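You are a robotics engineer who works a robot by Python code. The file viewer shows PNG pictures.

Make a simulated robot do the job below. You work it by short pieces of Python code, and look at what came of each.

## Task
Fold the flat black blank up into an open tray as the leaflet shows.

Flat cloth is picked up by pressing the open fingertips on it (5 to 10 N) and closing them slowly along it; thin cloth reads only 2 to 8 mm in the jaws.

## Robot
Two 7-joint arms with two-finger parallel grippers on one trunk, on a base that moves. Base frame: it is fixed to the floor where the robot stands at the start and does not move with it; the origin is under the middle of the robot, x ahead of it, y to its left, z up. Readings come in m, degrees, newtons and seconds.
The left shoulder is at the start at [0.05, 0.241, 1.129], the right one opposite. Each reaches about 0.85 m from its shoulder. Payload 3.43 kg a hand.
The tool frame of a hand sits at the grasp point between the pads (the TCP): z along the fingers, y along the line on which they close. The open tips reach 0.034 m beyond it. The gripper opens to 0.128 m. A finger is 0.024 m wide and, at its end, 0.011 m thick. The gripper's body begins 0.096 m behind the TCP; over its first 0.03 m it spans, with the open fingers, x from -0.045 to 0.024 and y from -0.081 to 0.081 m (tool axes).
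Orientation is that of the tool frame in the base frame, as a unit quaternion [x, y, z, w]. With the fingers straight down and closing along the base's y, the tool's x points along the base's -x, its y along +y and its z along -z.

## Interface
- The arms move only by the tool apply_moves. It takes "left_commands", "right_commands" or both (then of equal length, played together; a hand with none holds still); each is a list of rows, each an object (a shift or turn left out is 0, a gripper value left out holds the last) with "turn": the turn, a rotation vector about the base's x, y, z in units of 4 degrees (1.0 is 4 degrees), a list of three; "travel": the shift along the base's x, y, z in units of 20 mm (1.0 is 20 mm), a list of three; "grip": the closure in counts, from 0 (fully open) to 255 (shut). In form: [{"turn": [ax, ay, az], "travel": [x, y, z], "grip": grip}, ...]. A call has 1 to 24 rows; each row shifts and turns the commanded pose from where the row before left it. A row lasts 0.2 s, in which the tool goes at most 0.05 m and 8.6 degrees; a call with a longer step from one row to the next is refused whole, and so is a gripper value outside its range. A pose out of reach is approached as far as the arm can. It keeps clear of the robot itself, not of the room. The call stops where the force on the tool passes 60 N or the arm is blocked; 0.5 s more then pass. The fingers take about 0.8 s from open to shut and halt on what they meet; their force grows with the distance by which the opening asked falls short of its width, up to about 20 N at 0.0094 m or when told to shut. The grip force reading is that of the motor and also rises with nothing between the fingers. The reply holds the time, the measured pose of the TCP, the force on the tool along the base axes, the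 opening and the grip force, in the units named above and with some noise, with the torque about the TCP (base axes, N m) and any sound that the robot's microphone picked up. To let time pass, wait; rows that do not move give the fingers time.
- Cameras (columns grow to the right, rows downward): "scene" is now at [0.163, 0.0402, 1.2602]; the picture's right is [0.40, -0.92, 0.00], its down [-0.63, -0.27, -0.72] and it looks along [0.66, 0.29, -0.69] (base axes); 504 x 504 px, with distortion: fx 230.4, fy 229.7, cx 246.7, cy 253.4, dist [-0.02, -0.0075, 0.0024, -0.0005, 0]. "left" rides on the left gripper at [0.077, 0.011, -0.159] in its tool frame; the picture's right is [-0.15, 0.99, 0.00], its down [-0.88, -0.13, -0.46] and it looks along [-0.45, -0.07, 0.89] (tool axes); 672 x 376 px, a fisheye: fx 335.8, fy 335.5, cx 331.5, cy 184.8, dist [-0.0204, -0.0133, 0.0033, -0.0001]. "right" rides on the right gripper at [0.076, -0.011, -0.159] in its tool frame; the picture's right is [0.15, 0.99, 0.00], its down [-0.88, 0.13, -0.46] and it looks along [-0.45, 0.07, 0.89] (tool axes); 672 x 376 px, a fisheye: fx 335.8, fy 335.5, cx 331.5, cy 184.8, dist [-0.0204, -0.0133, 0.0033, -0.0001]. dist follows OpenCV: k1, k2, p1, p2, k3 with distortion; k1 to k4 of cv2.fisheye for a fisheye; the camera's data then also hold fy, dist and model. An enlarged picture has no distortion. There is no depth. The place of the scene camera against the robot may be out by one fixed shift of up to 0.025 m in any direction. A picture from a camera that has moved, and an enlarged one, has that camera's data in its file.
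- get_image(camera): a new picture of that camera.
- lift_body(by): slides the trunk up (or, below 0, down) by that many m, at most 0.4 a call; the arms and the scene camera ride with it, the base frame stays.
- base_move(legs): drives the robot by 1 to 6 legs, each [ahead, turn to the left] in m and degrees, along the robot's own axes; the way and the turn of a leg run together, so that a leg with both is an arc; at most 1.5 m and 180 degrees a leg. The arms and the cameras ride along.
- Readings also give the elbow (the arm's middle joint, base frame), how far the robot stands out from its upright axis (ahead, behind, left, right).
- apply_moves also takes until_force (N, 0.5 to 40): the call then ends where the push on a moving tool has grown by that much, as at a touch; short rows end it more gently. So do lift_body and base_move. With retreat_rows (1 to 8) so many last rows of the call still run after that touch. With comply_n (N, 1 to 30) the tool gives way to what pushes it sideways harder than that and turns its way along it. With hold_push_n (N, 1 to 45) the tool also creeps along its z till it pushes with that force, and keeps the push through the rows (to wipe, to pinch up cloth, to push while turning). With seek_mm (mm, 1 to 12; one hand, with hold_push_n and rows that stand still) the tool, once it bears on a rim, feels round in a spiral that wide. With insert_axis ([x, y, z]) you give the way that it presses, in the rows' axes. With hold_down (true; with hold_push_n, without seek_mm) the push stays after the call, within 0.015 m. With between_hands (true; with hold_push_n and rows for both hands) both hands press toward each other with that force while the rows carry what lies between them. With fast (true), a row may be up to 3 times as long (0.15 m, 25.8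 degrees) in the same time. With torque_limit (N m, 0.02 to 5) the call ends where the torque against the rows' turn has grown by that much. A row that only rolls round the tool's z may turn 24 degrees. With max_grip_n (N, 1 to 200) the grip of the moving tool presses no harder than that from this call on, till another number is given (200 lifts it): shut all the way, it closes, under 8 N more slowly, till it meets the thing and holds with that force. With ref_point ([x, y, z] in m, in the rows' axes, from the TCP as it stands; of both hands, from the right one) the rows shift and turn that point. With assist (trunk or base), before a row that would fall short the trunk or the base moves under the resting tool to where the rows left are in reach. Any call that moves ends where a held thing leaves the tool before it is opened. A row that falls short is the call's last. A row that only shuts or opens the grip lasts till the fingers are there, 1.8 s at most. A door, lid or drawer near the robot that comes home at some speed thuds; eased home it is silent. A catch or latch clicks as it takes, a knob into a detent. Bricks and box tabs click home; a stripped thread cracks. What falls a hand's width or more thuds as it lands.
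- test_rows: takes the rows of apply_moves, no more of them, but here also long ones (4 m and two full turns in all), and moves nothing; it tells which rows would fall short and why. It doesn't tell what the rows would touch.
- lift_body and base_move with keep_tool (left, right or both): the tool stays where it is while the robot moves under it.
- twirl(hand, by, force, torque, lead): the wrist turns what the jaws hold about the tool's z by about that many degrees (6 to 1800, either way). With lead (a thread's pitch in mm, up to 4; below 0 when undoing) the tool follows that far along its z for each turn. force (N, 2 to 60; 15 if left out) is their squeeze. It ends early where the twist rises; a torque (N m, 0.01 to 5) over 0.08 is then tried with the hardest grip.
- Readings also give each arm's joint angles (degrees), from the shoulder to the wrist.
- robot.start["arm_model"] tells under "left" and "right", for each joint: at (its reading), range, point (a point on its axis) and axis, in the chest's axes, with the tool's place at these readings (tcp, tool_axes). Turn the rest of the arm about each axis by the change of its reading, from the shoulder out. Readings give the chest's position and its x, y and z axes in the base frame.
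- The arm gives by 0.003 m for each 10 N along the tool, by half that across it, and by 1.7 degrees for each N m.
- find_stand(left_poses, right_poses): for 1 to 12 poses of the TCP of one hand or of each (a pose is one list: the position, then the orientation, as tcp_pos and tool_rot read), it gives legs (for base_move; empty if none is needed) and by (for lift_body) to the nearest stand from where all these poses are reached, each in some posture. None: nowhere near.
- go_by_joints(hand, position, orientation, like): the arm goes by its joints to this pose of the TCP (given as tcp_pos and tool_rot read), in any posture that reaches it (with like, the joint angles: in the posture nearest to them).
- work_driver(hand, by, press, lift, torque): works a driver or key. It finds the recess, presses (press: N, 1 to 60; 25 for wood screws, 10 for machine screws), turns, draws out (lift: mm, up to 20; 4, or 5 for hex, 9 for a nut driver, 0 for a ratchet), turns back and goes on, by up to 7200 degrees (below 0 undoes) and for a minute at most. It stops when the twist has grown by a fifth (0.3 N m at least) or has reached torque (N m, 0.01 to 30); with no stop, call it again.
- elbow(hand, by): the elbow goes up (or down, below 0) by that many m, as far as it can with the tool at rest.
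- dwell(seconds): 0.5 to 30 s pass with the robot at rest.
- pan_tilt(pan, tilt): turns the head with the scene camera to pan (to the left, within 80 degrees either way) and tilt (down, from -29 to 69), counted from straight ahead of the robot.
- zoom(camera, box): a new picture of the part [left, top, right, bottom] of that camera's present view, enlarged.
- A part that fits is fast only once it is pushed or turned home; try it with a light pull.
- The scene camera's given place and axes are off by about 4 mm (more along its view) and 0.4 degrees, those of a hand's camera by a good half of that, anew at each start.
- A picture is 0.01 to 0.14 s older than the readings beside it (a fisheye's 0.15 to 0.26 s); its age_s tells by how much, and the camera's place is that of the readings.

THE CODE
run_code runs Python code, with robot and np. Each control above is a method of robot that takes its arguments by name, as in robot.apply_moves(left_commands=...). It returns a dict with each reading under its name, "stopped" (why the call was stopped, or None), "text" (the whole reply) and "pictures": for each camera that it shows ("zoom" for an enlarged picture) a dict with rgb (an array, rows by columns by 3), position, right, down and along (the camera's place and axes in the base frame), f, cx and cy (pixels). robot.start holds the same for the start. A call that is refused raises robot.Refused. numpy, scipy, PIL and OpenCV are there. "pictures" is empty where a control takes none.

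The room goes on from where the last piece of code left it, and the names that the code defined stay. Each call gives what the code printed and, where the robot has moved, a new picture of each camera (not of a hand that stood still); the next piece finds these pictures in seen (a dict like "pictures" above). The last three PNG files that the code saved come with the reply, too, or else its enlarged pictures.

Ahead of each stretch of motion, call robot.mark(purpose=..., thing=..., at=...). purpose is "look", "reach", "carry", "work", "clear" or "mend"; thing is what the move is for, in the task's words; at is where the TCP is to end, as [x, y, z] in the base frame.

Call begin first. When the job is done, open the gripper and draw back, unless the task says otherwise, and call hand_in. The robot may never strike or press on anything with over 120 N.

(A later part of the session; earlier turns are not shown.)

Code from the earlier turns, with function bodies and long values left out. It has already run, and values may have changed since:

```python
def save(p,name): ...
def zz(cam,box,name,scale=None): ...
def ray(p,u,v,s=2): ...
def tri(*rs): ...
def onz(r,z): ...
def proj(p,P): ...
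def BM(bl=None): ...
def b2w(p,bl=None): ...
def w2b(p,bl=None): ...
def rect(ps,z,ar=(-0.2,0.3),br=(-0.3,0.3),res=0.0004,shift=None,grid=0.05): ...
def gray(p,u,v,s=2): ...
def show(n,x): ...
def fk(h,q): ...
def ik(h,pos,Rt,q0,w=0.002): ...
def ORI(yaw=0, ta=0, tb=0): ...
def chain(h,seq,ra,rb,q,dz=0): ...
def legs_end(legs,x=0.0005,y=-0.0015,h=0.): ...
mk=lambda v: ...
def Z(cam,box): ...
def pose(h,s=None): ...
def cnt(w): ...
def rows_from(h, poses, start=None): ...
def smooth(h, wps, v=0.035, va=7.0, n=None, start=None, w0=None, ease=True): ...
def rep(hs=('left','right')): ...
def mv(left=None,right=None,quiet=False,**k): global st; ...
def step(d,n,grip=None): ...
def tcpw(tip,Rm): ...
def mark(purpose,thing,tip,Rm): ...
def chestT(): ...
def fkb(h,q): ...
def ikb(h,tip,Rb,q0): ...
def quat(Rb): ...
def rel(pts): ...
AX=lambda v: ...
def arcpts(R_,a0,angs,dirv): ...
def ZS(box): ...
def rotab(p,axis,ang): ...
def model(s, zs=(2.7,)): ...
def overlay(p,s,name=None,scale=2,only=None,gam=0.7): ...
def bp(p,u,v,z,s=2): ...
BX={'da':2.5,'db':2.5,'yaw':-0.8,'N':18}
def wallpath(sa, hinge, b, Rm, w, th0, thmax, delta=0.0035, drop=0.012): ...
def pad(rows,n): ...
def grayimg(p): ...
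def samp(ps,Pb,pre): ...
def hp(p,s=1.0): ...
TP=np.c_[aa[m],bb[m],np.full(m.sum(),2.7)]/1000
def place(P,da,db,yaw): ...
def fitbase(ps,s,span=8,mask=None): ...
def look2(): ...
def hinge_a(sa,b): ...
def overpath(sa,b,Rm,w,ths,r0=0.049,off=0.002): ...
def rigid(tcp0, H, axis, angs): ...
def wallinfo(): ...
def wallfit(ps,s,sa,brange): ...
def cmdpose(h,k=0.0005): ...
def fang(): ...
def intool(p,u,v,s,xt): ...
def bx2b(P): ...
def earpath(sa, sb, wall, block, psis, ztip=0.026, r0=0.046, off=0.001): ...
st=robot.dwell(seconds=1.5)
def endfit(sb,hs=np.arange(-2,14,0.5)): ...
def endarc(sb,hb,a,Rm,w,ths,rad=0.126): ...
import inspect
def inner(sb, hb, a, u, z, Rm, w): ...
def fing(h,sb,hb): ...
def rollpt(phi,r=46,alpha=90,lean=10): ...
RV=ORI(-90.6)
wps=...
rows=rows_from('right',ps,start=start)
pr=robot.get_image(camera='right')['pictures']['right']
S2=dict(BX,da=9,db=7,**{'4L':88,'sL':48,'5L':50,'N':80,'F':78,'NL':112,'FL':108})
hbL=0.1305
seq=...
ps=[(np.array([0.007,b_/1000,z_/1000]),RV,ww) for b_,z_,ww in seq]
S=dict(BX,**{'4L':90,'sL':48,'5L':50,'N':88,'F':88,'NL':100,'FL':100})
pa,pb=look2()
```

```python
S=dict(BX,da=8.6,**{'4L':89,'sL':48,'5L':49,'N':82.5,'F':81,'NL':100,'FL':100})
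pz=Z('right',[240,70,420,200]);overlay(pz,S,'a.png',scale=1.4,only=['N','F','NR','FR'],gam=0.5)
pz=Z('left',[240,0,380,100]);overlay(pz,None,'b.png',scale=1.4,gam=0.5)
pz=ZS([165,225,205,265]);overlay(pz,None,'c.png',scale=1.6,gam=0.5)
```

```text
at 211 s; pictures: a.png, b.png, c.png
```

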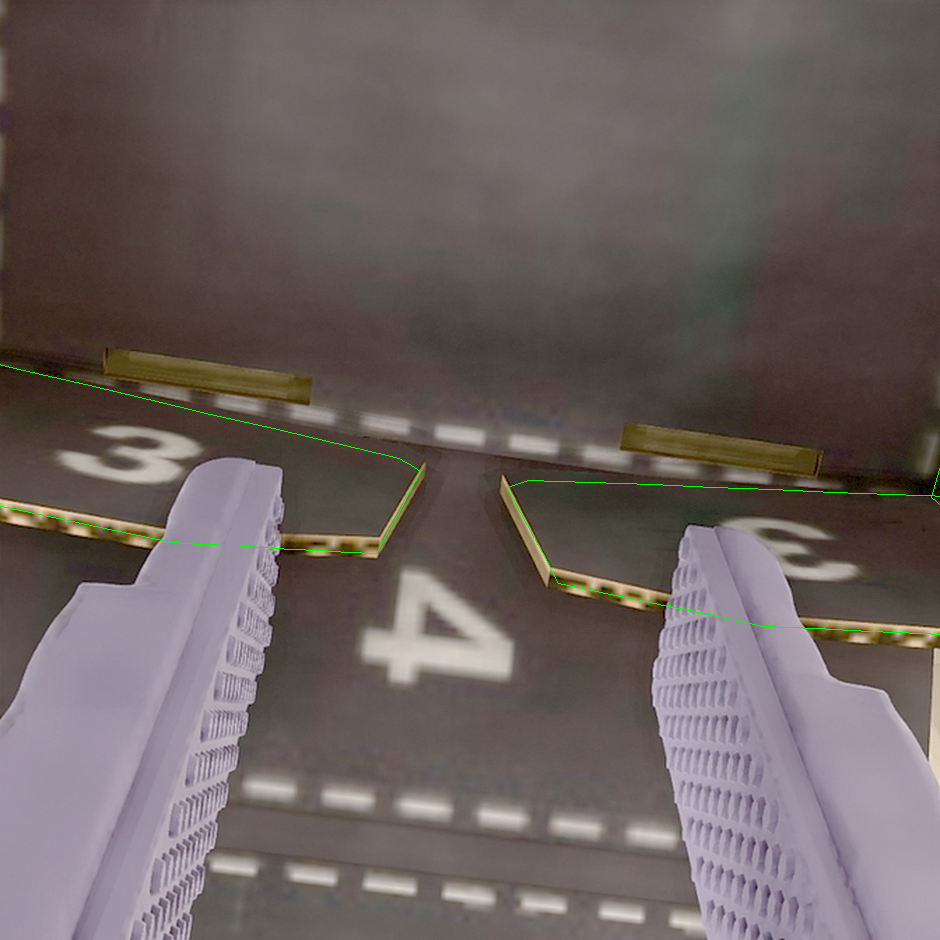

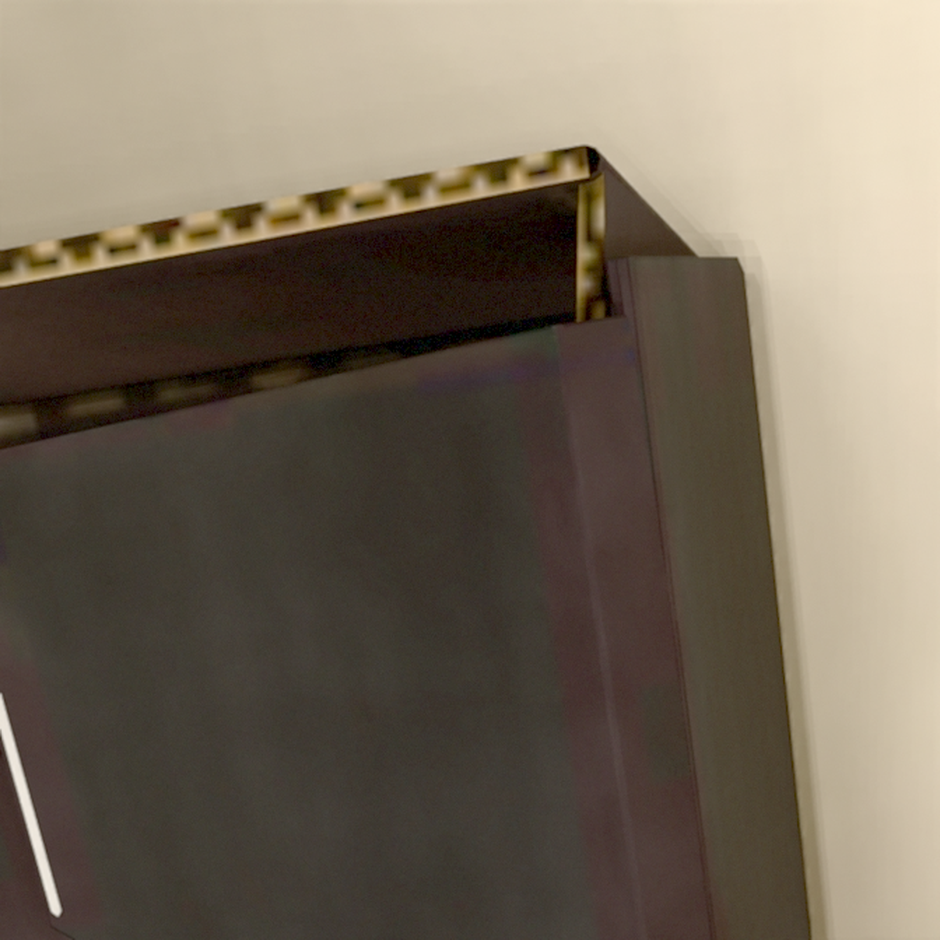

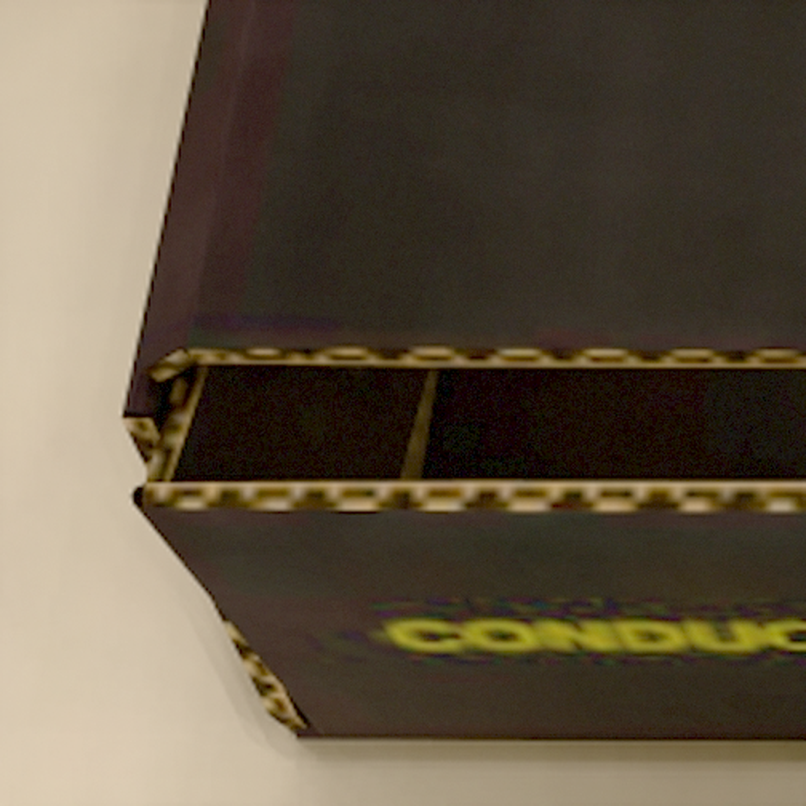

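```python
rows=[]
for ww,dz in [(0.046,0),(0.042,0),(0.038,-0.0005),(0.034,-0.0005),(0.034,-0.0005),(0.034,0),(0.034,0)]:
    rows.append({'travel':[0,0,dz/0.02],'grip':int(round(cnt(ww)))})
mv(right=rows);rep(['left']);fing('left',1,hbL)
S=dict(BX,da=8.6,**{'4L':89,'sL':48,'5L':49,'N':88,'F':88,'NL':95,'FL':95})
pa,pb=look2();overlay(pa,S,'b.png',scale=1.8,gam=0.5)
pz=Z('right',[240,70,420,200]);overlay(pz,S,'a.png',scale=1.4,only=['N','F','NR','FR'],gam=0.5)
```

```text
right tip [   8.6 -114.5   58.4] z-ax [ 0.004  0.001 -1.   ] y-ax [ 1.    -0.006  0.004] F [-0.6  1.5  5.3] T [-0.01  0.    0.01] w 0.0336 gf 0.0
clock: 212.2 | left_mean force: [0.26, 1.46, 2.92] | left_joint angles: [83.2, 41.0, -79.0, 102.2, 91.3, -88.4, 60.4] | right_mean force: [-0.23, 0.04, 6.01] | right_joint angles: [92.5, 28.6, -90.9, 97.8, -87.9, 89.8, -20.5] | right joints allow a turn about the tool's z of: [190.0, -150.0] | stopped: None
left tip [ 10.9 115.4  62.1] z-ax [-0.    -0.178 -0.984] y-ax [ 0.008  0.984 -0.178] F [0.5 0.7 2.4] T [-0.05 -0.    0.01] w 0.0496 gf 0.1
clock: 212.2 | left_mean force: [0.26, 1.46, 2.92] | left_joint angles: [83.2, 41.0, -79.0, 102.2, 91.3, -88.4, 60.4] | right_mean force: [-0.23, 0.04, 6.01] | right_joint angles: [92.5, 28.6, -90.9, 97.8, -87.9, 89.8, -20.5] | right joints allow a turn about the tool's z of: [190.0, -150.0] | stopped: None
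inner pad u,z [39.5 66.6] outer pad u,z [-9.3 57.7] a 10.9
at 212 s; pictures: scene, right, b.png, a.png
```

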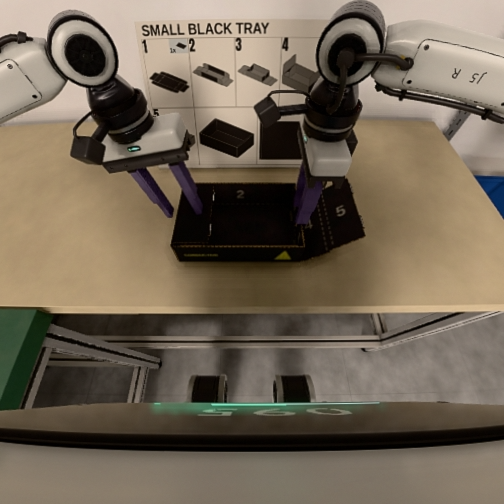

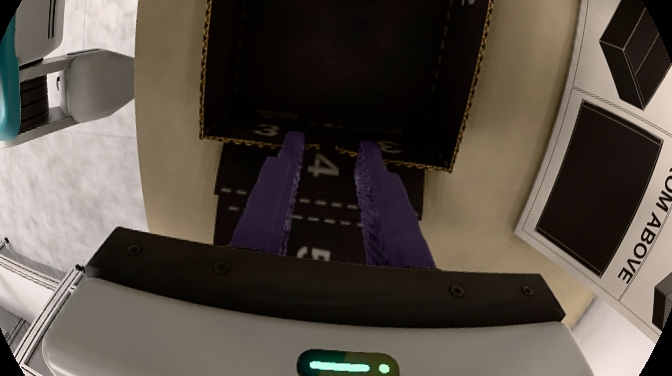

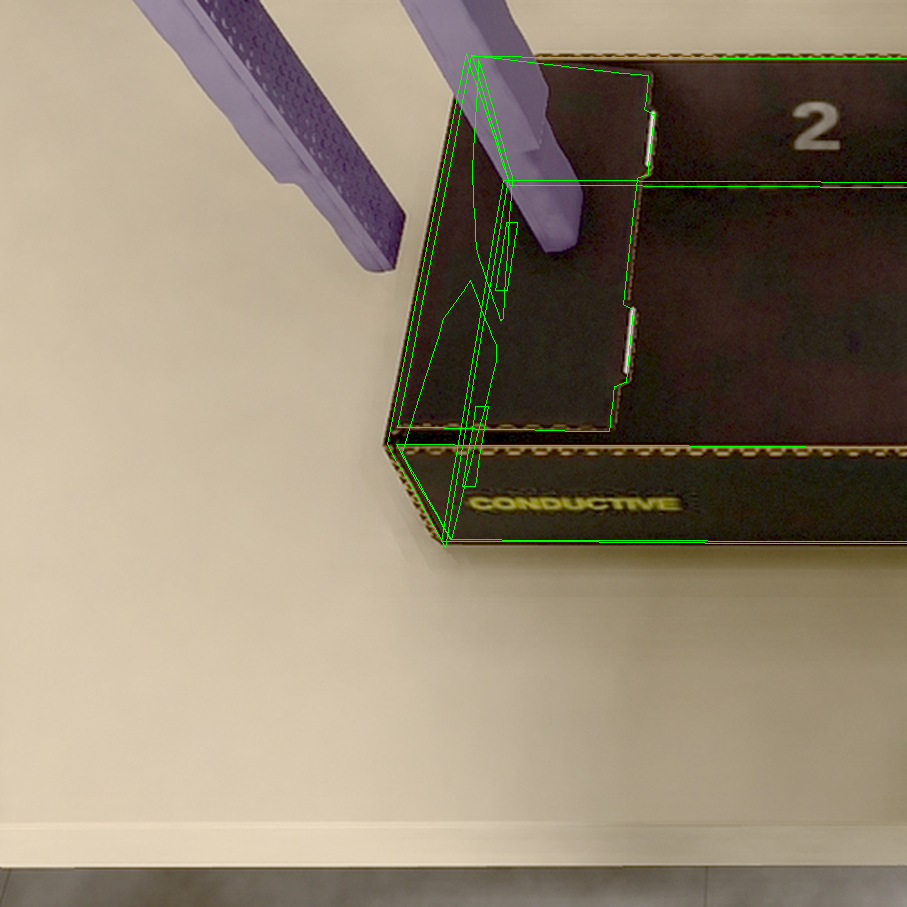

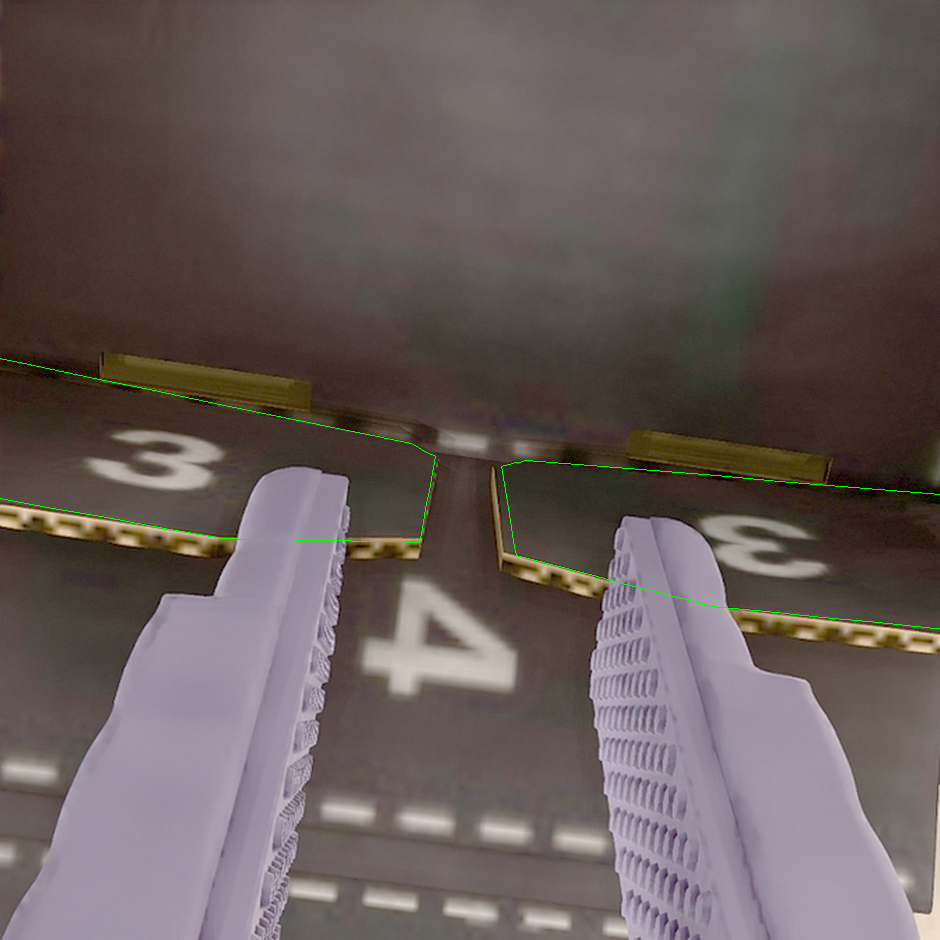

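```python
BX.update(da=8.6)
def rollseq(sb,hb,a,seq,uo=-2.5,yaw=-0.6):
    ps=[]
    for f,r_,ln,*ex in seq:
        u_,z_=rollpt(f,r_,90,ln);uo_=ex[0] if ex else uo
        ww=(u_-uo_)/np.cos(np.radians(ln))/1000;Rm=ORI(yaw,-sb*ln)
        print(f,round(u_,1),round(z_,1),round(ww,4))
        ps.append((inner(sb,hb,a,u_,z_,Rm,ww),Rm,ww))
    return ps
ps=rollseq(1,hbL,0.0105,[(104,36.5,10,-6),(111,37,10,-4),(118,38,9,-3),(125,39,8),(131,40,7),(137,40.5,6),(143,41,5),(148,42,4),(153,43,3),(157,43.5,2.5)])
mark('work','left inner wall',ps[-1][0],ps[-1][1])
mv(left=rows_from('left',ps,start=cmdpose('left')));rep(['right']);fing('left',1,hbL)
S=dict(BX,**{'4L':90,'sL':78,'5L':79,'N':88,'F':88,'NL':90,'FL':90})
p=ZS([165,175,255,275]);overlay(p,S,'a.png',scale=1.8,only=['4L','5L','N','F'],gam=0.5);overlay(p,None,'b.png',scale=1.8,gam=0.5)
```

```text
104 40.7 61.2 0.0474
111 40.2 56.4 0.0449
118 39.6 51.4 0.0431
125 38.3 46.5 0.0412
131 36.7 42.2 0.0395
137 34.4 38.5 0.0371
143 31.6 34.9 0.0343
148 29.3 31.7 0.0319
153 26.7 28.7 0.0293
157 24.3 26.7 0.0268
left tip [ 10.8 119.7  27.6] z-ax [ 0.003 -0.047 -0.999] y-ax [ 0.009  0.999 -0.047] F [ 0.6 -2.   2.6] T [-0.13  0.02  0.01] w 0.027 gf 0.9
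clock: 214.6 | left_joint angles: [82.3, 36.4, -83.5, 100.9, 85.2, -90.6, 63.6] | right_joint angles: [92.5, 28.6, -90.9, 97.8, -87.9, 89.8, -20.5] | left joints allow a turn about the tool's z of: [230.0, -110.0] | stopped: None
right tip [   8.7 -114.8   58.3] z-ax [ 0.005  0.004 -1.   ] y-ax [ 1.    -0.006  0.005] F [0.2 1.2 7. ] T [ 0.04 -0.01 -0.02] w 0.0333 gf 0.0
clock: 214.6 | left_joint angles: [82.3, 36.4, -83.5, 100.9, 85.2, -90.6, 63.6] | right_joint angles: [92.5, 28.6, -90.9, 97.8, -87.9, 89.8, -20.5] | left joints allow a turn about the tool's z of: [230.0, -110.0] | stopped: None
inner pad u,z [24.3 28.3] outer pad u,z [-2.6 27. ] a 10.8
at 215 s; pictures: scene, left, a.png, b.png
```

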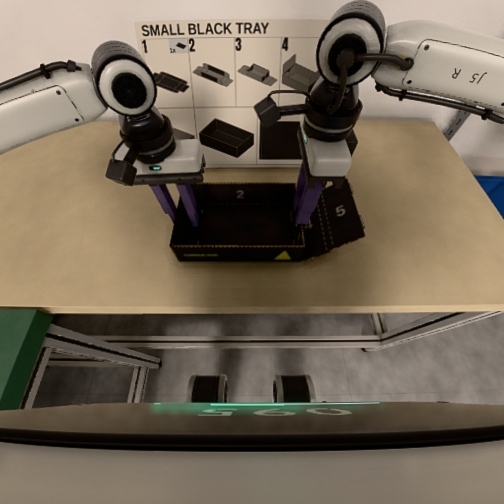

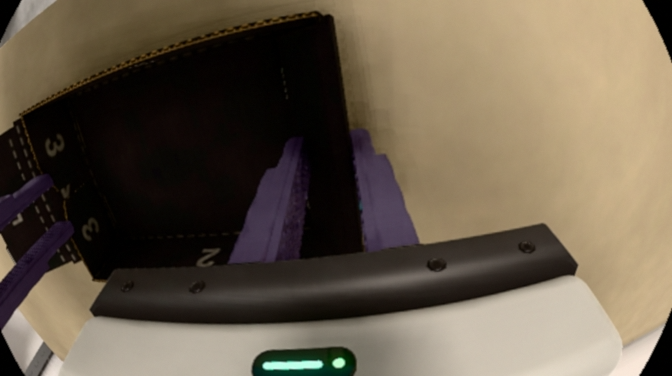

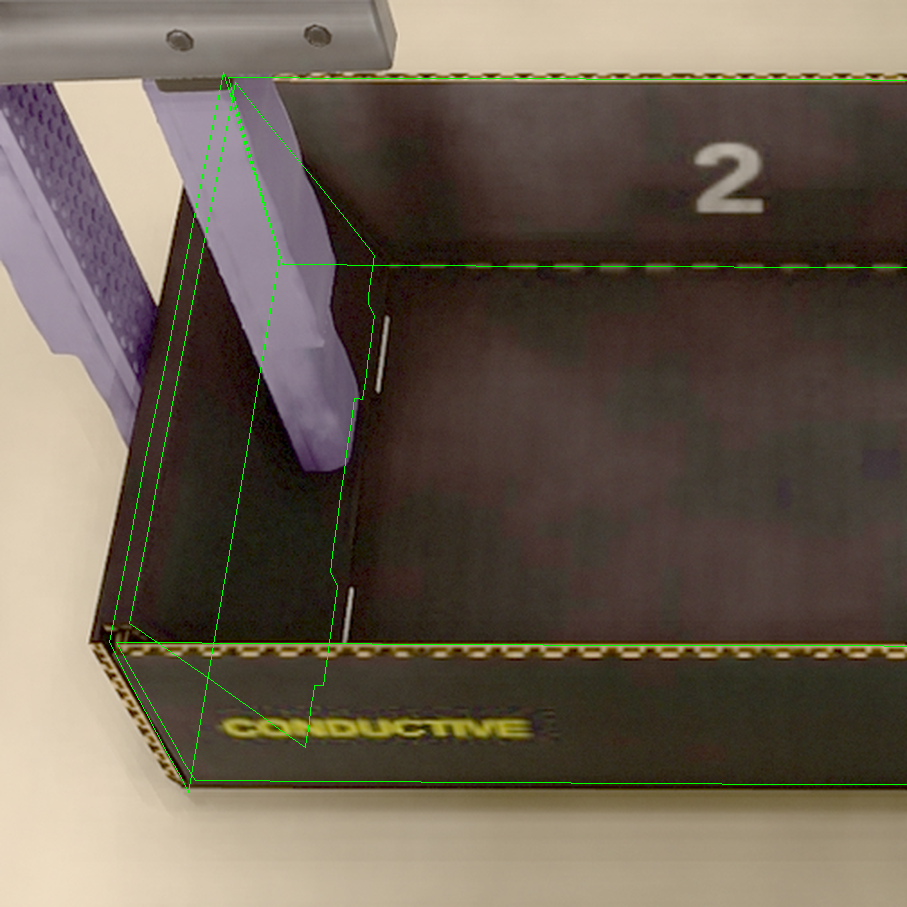

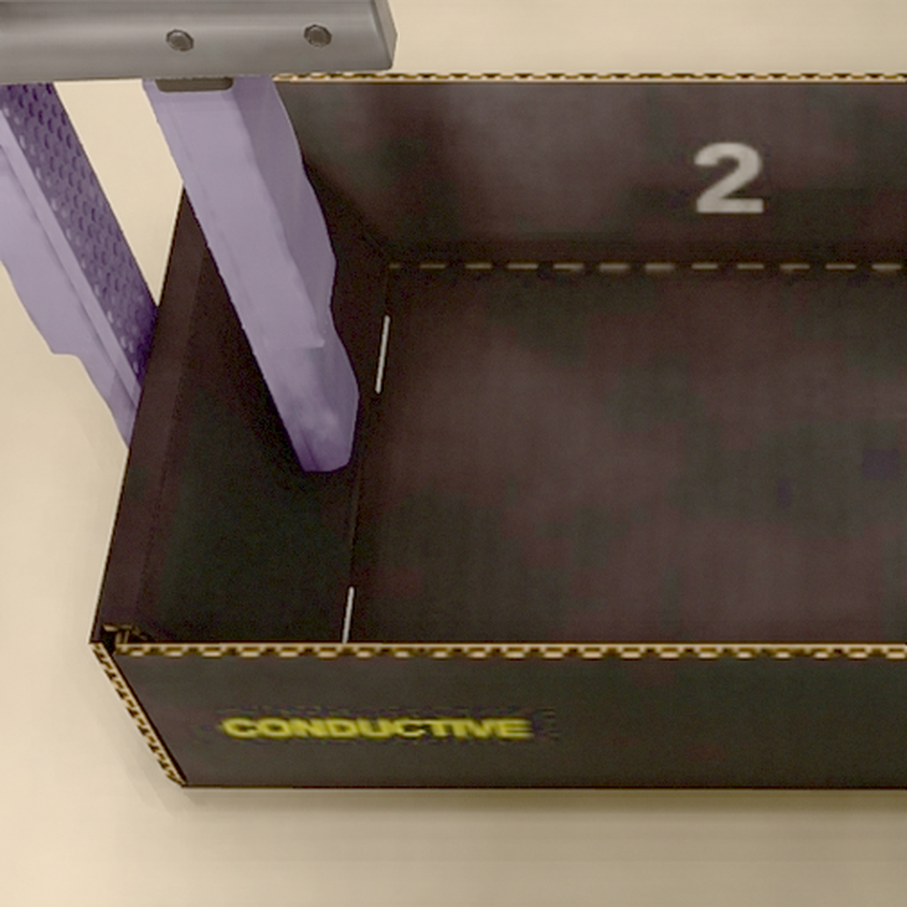

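```python
ps=[]
for uc,z_,ww,ln in [(9.6,25.5,0.023,2),(8.0,24,0.0195,1.5),(6.4,23,0.016,1),(4.9,22.3,0.0125,0.5),(3.6,22,0.009,0),(3.2,22,0.005,0),(3.2,22,0.003,0),(3.2,22,0.003,0),(3.2,22,0.003,0)]:
    ps.append((np.array([0.0105,hbL-uc/1000,z_/1000]),ORI(-0.6,-ln),ww))
mv(left=rows_from('left',ps,start=cmdpose('left')));rep(['right']);fing('left',1,hbL)
print(st['text'])
S=dict(BX,**{'4L':90,'sL':90,'5L':90,'N':88,'F':88,'NL':90,'FL':90})
p=ZS([165,175,255,275]);overlay(p,S,'a.png',scale=1.8,only=['4L','5L','N','F'],gam=0.5);overlay(p,None,'b.png',scale=1.8,gam=0.5)
```

```text
left tip [ 11.  123.1  26.3] z-ax [-0.    -0.022 -1.   ] y-ax [ 0.013  1.    -0.022] F [-0.1 -5.1  9.8] T [-0.56  0.2   0.  ] w 0.0213 gf 19.3
clock: 216.5 | left_mean force: [0.44, -6.01, 9.42] | left_joint angles: [82.5, 35.7, -84.0, 100.2, 85.0, -91.6, 63.4] | right_mean force: [0.74, 0.18, 5.83] | right_joint angles: [92.5, 28.6, -90.9, 97.8, -88.0, 89.8, -20.5] | left joints allow a turn about the tool's z of: [230.0, -110.0] | stopped: None
right tip [   8.7 -115.8   58.4] z-ax [ 0.006  0.002 -1.   ] y-ax [ 1.    -0.01   0.006] F [ 0.1 -0.2  6.6] T [0.   0.   0.03] w 0.0339 gf 0.1
clock: 216.5 | left_mean force: [0.44, -6.01, 9.42] | left_joint angles: [82.5, 35.7, -84.0, 100.2, 85.0, -91.6, 63.4] | right_mean force: [0.74, 0.18, 5.83] | right_joint angles: [92.5, 28.6, -90.9, 97.8, -88.0, 89.8, -20.5] | left joints allow a turn about the tool's z of: [230.0, -110.0] | stopped: None
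inner pad u,z [18.1 26.5] outer pad u,z [-3.2 26.1] a 11.0
clock: 216.5
left_tcp_pos: [0.5896, 0.3587, 0.8608]
left_tool_rot: [-0.092, 0.996, -0.011, 0.001]
left_ft_force: [0.9, -5.0, 9.8]
left_mean force: [0.44, -6.01, 9.42]
left_torque: [-0.59, 0.09, 0.0]
left_grip_width: 0.0213
left_grip_force: 19.3
left_joint angles: [82.5, 35.7, -84.0, 100.2, 85.0, -91.6, 63.4]
left_elbow: [0.3932, 0.5879, 1.0834]
right_tcp_pos: [0.6341, 0.1231, 0.8929]
right_tool_rot: [0.638, 0.77, 0.003, 0.001]
right_ft_force: [0.1, -0.2, 6.6]
right_mean force: [0.74, 0.18, 5.83]
right_torque: [0.0, 0.0, 0.03]
right_grip_width: 0.0339
right_grip_force: 0.1
right_joint angles: [92.5, 28.6, -90.9, 97.8, -88.0, 89.8, -20.5]
right_elbow: [0.5634, -0.1685, 1.1276]
left joints allow a turn about the tool's z of: [230.0, -110.0]
trunk travel left (down, up): [-0.289, 0.112]
robot x, y, heading: [0.1671, 0.137, 11.5]
stands out: [0.522, 0.28, 0.468, 0.43]
chest position: [0.1637, 0.132, 1.1161]
chest axes: [[0.9811, 0.1934, 0.0012], [-0.1934, 0.9811, 0.0005], [-0.0011, -0.0008, 1.0]]
head pan, tilt: [0.0, 59.9]
at 217 s; pictures: scene, left, a.png, b.png
```

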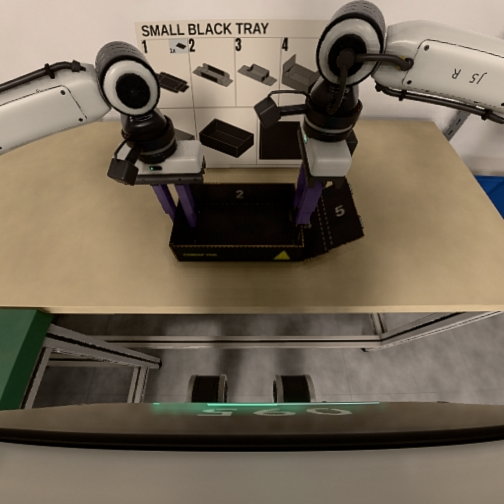

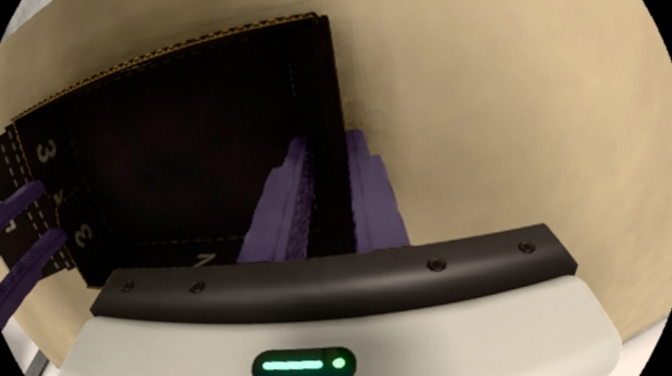

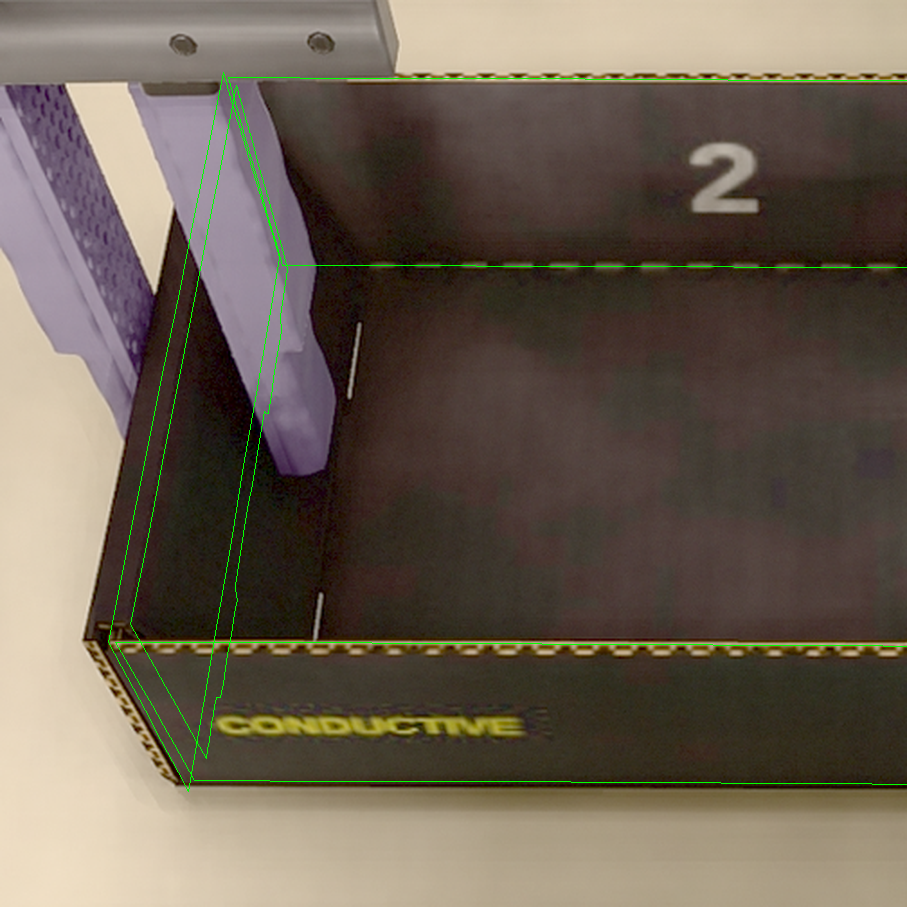

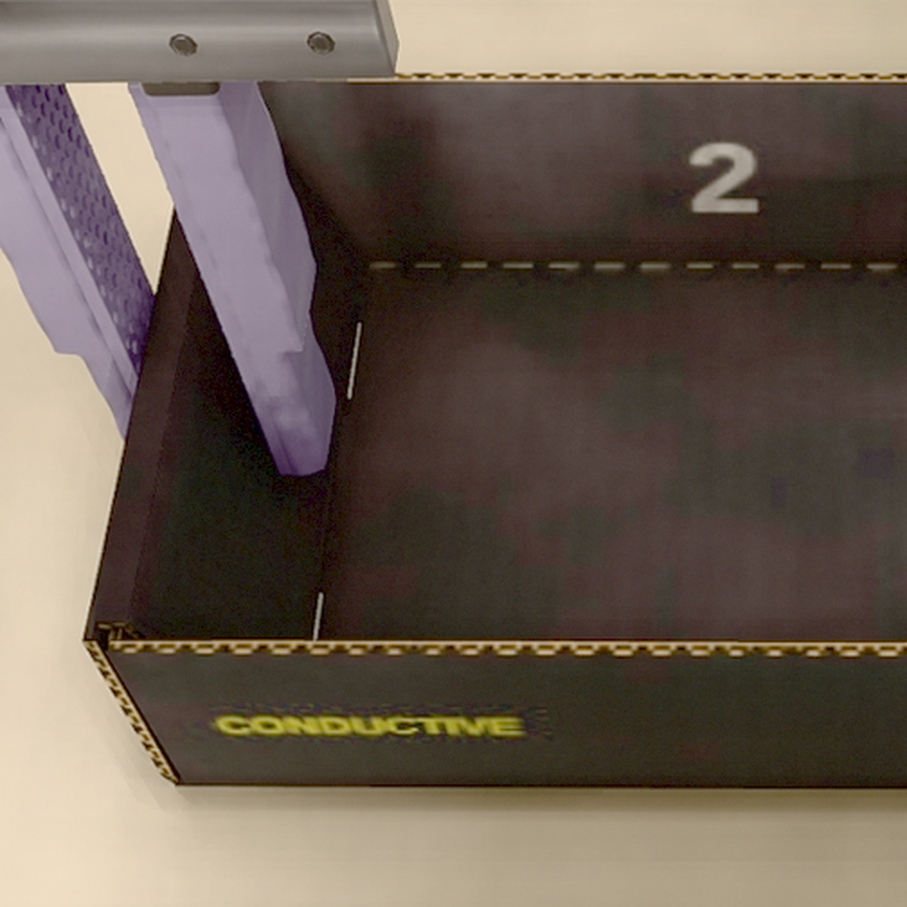

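```python
hbL=0.132
LS=ORI(-0.6,-0.5)
start=(np.array([0.0105,0.1305-0.0032,0.022]),ORI(-0.6,0))
ps=[]
for bo,z_,ww in [(134.3,25,0.021),(134.0,24,0.0245),(134.2,19,0.027),(134.3,14,0.029),(134.3,9.5,0.031),(134.2,6.5,0.0315),(134.0,6,0.0315)]:
    ps.append((np.array([0.0105,bo/1000-ww/2,z_/1000]),LS,ww))
mv(left=rows_from('left',ps,start=start));rep(['right']);fing('left',1,hbL)
p=ZS([165,175,255,275]);overlay(p,None,'b.png',scale=1.8,gam=0.5)
pz=Z('left',[250,0,390,150]);overlay(pz,None,'a.png',scale=1.4,gam=0.4)
```

```text
left tip [ 10.9 118.7   5.7] z-ax [-0.008 -0.001 -1.   ] y-ax [ 0.013  1.    -0.001] F [ 0.5 -1.3 -0.7] T [-0.03  0.01  0.  ] w 0.046 gf 0.9
clock: 219.0 | left_joint angles: [80.7, 34.2, -85.2, 99.1, 82.9, -90.8, 64.0] | right_joint angles: [92.5, 28.6, -90.9, 97.9, -87.9, 89.8, -20.5] | left joints allow a turn about the tool's z of: [230.0, -110.0] | stopped: None
right tip [   8.7 -115.4   58.2] z-ax [ 0.005  0.004 -1.   ] y-ax [ 1.    -0.01   0.005] F [ 0.3 -0.3  5.8] T [ 0.03 -0.03  0.  ] w 0.0336 gf 0.0
clock: 219.0 | left_joint angles: [80.7, 34.2, -85.2, 99.1, 82.9, -90.8, 64.0] | right_joint angles: [92.5, 28.6, -90.9, 97.9, -87.9, 89.8, -20.5] | left joints allow a turn about the tool's z of: [230.0, -110.0] | stopped: None
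inner pad u,z [36.3  5.7] outer pad u,z [-9.7  5.7] a 10.9
at 219 s; pictures: scene, left, b.png, a.png
```

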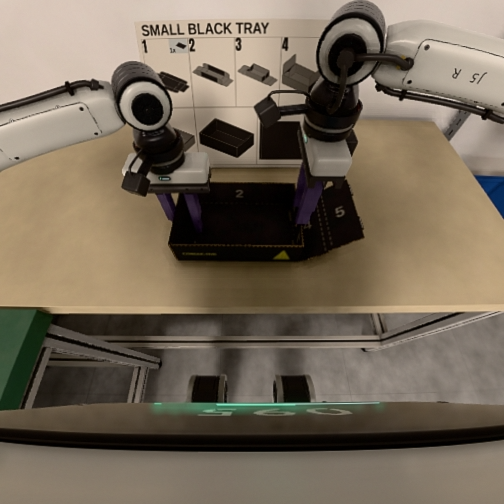

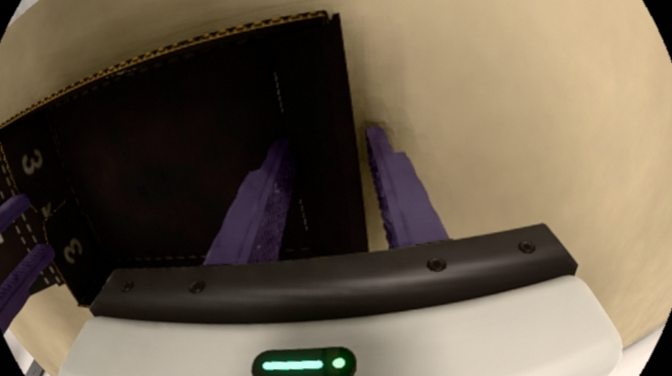

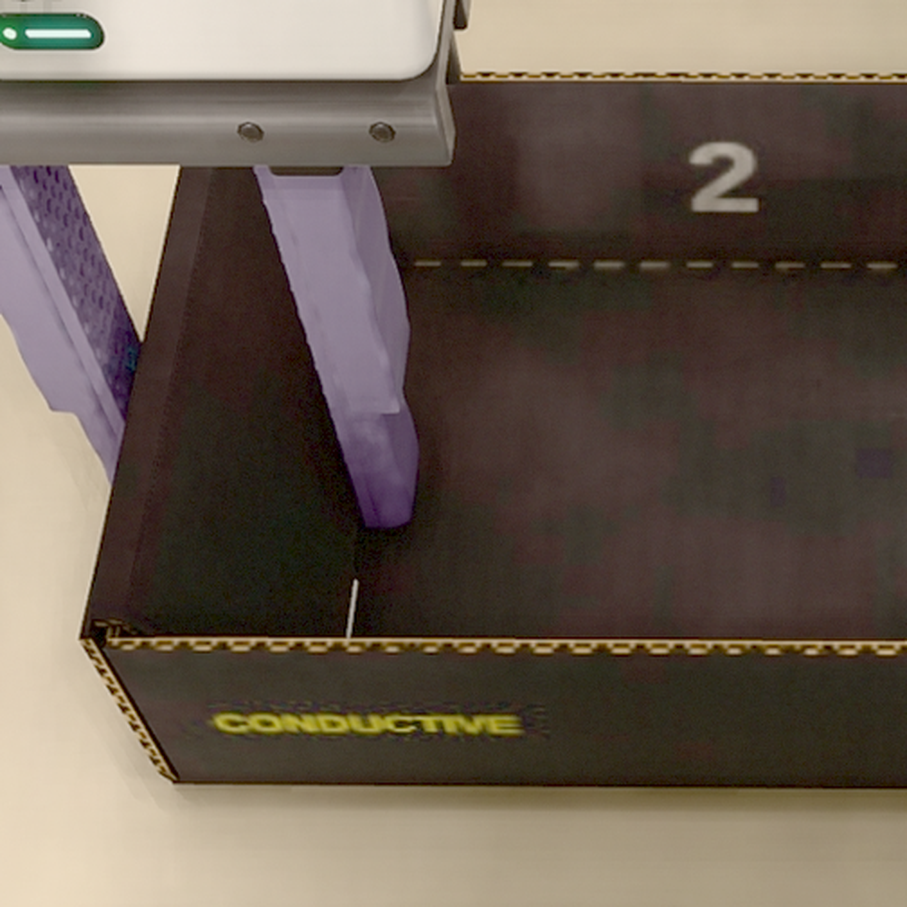

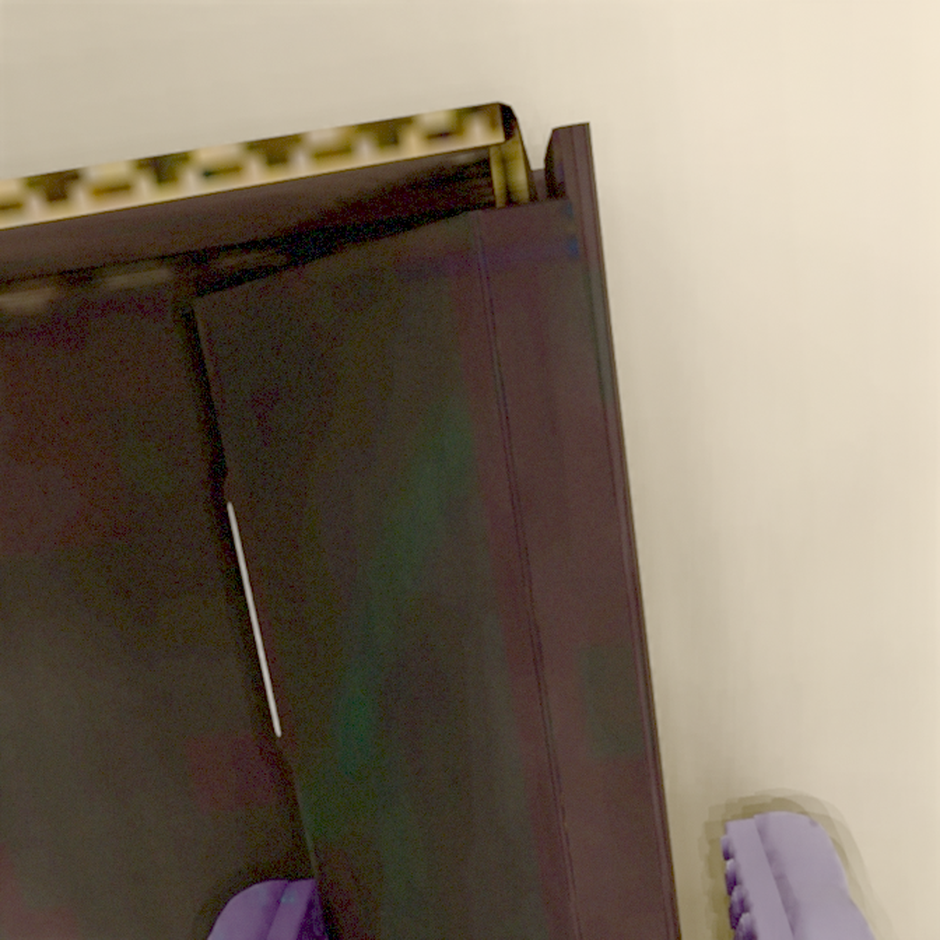

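```python
ps=[]
for bc,z_,ww in [(118.5,6,0.038),(118.5,6,0.032),(118.8,6,0.028),(119.6,6.2,0.024),(121,6.4,0.020),(122.6,6.6,0.016),(124,6.6,0.012),(124,6.6,0.012),(124,6.6,0.012)]:
    ps.append((np.array([0.0105,bc/1000,z_/1000]),LS,ww))
mv(left=rows_from('left',ps,start=(np.array([0.0105,0.134-0.0315/2,0.006]),LS)));rep(['right']);fing('left',1,hbL)
p=ZS([165,175,255,275]);overlay(p,None,'b.png',scale=1.8,gam=0.5)
pz=Z('left',[250,0,390,150]);overlay(pz,None,'a.png',scale=1.4,gam=0.4)
```

```text
left tip [  9.2 125.1   6.4] z-ax [-0.005 -0.008 -1.   ] y-ax [ 0.009  1.    -0.008] F [0.5 1.5 0.6] T [-0.23 -0.02  0.09] w 0.0187 gf 12.7
clock: 223.3 | left_mean force: [0.17, 0.09, 0.64] | left_joint angles: [81.5, 35.4, -86.1, 99.9, 83.5, -89.9, 63.8] | right_mean force: [-0.21, -0.44, 5.82] | right_joint angles: [92.5, 28.7, -91.0, 97.9, -87.9, 89.8, -20.5] | left joints allow a turn about the tool's z of: [230.0, -110.0] | stopped: None
right tip [   8.9 -115.7   58. ] z-ax [ 0.003  0.003 -1.   ] y-ax [ 1.    -0.007  0.003] F [-0.5 -0.4  5.7] T [-0.01 -0.05  0.  ] w 0.0334 gf 0.1
clock: 223.3 | left_mean force: [0.17, 0.09, 0.64] | left_joint angles: [81.5, 35.4, -86.1, 99.9, 83.5, -89.9, 63.8] | right_mean force: [-0.21, -0.44, 5.82] | right_joint angles: [92.5, 28.7, -91.0, 97.9, -87.9, 89.8, -20.5] | left joints allow a turn about the tool's z of: [230.0, -110.0] | stopped: None
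inner pad u,z [16.2  6.5] outer pad u,z [-2.5  6.3] a 9.2
at 223 s; pictures: scene, left, b.png, a.png
```

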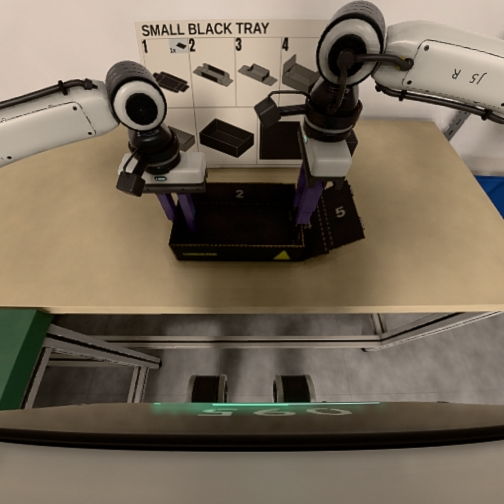

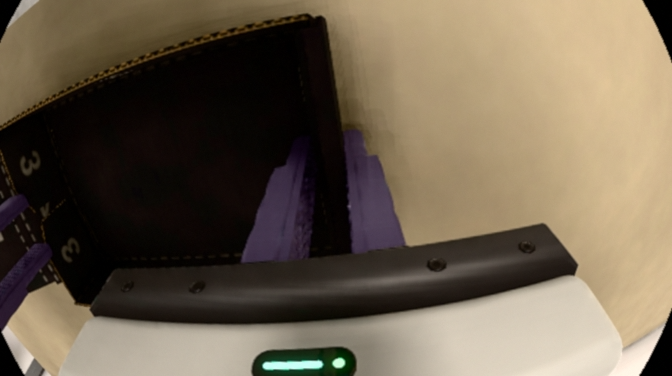

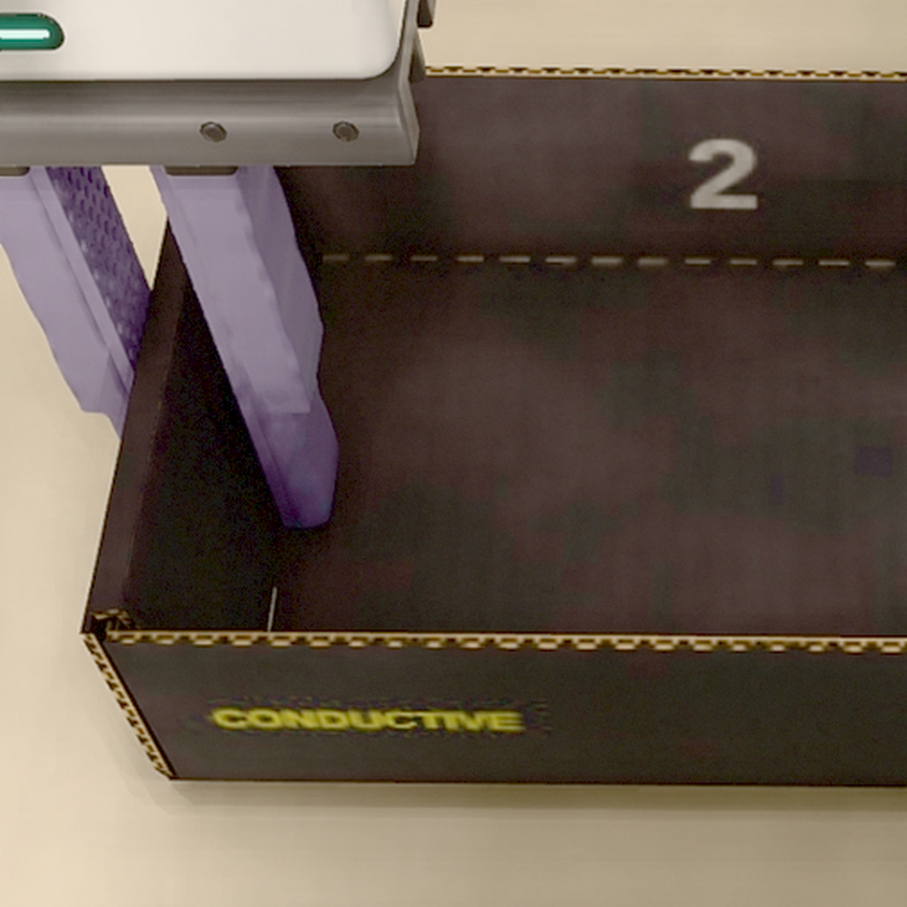

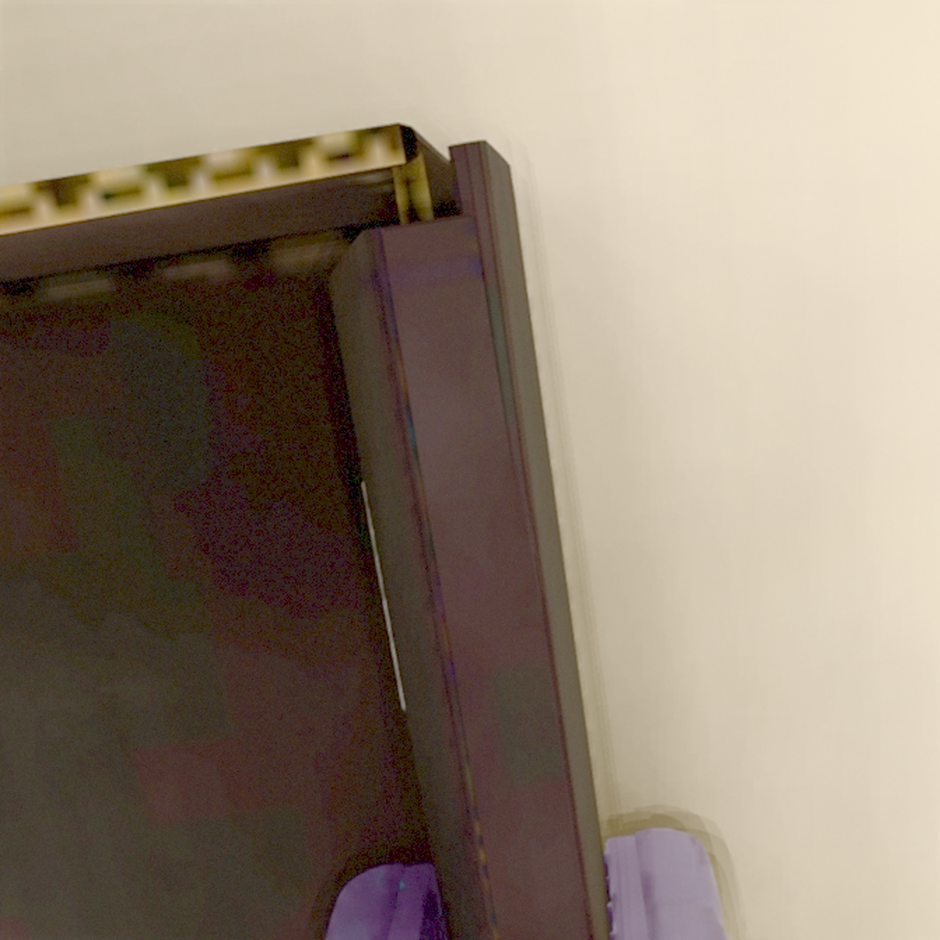

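```python
ps=[]
for bc,z_,ww in [(125.6,6.6,0.008),(127.2,6.6,0.004),(128.3,6.6,0.0),(128.6,6.6,0.0),(128.6,6.6,0.0)]:
    ps.append((np.array([0.0105,bc/1000,z_/1000]),LS,ww))
mv(left=rows_from('left',ps,start=(np.array([0.0105,0.124,0.0066]),LS)));rep(['right']);fing('left',1,hbL)
print([l for l in st['text'].split('\n') if 'sound' in l.lower() or 'click' in l.lower()], st.keys())
p=ZS([165,175,255,275]);overlay(p,None,'b.png',scale=1.8,gam=0.5)
pz=Z('left',[250,0,390,150]);overlay(pz,None,'a.png',scale=1.4,gam=0.4)
```

```text
left tip [  9.6 130.1   6. ] z-ax [-0.005  0.007 -1.   ] y-ax [0.005 1.    0.007] F [-0.7 -0.3 -1.7] T [0.31 0.03 0.06] w 0.0091 gf 18.8
clock: 224.9 | left_joint angles: [81.5, 35.7, -86.3, 100.2, 83.2, -90.4, 64.0] | right_joint angles: [92.5, 28.6, -90.9, 97.8, -87.9, 89.8, -20.5] | left joints allow a turn about the tool's z of: [230.0, -110.0] | stopped: None
right tip [   8.9 -115.5   58. ] z-ax [ 0.003  0.003 -1.   ] y-ax [ 1.    -0.007  0.003] F [-0.4  0.2  6.3] T [ 0.01 -0.   -0.02] w 0.0334 gf 0.0
clock: 224.9 | left_joint angles: [81.5, 35.7, -86.3, 100.2, 83.2, -90.4, 64.0] | right_joint angles: [92.5, 28.6, -90.9, 97.8, -87.9, 89.8, -20.5] | left joints allow a turn about the tool's z of: [230.0, -110.0] | stopped: None
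inner pad u,z [6.4 6. ] outer pad u,z [-2.7  6. ] a 9.6
[] dict_keys(['stopped', 'text', 'clock', 'left_tcp_pos', 'left_tool_rot', 'left_ft_force', 'left_torque', 'left_grip_width', 'left_grip_force', 'left_joint angles', 'left_elbow', 'right_tcp_pos', 'right_tool_rot', 'right_ft_force', 'right_torque', 'right_grip_width', 'right_grip_force', 'right_joint angles', 'right_elbow', "left joints allow a turn about the tool's z of", 'trunk travel left (down, up)', 'robot x, y, heading', 'stands out', 'chest position', 'chest axes', 'head pan, tilt', 'pictures'])
at 225 s; pictures: scene, left, b.png, a.png
```

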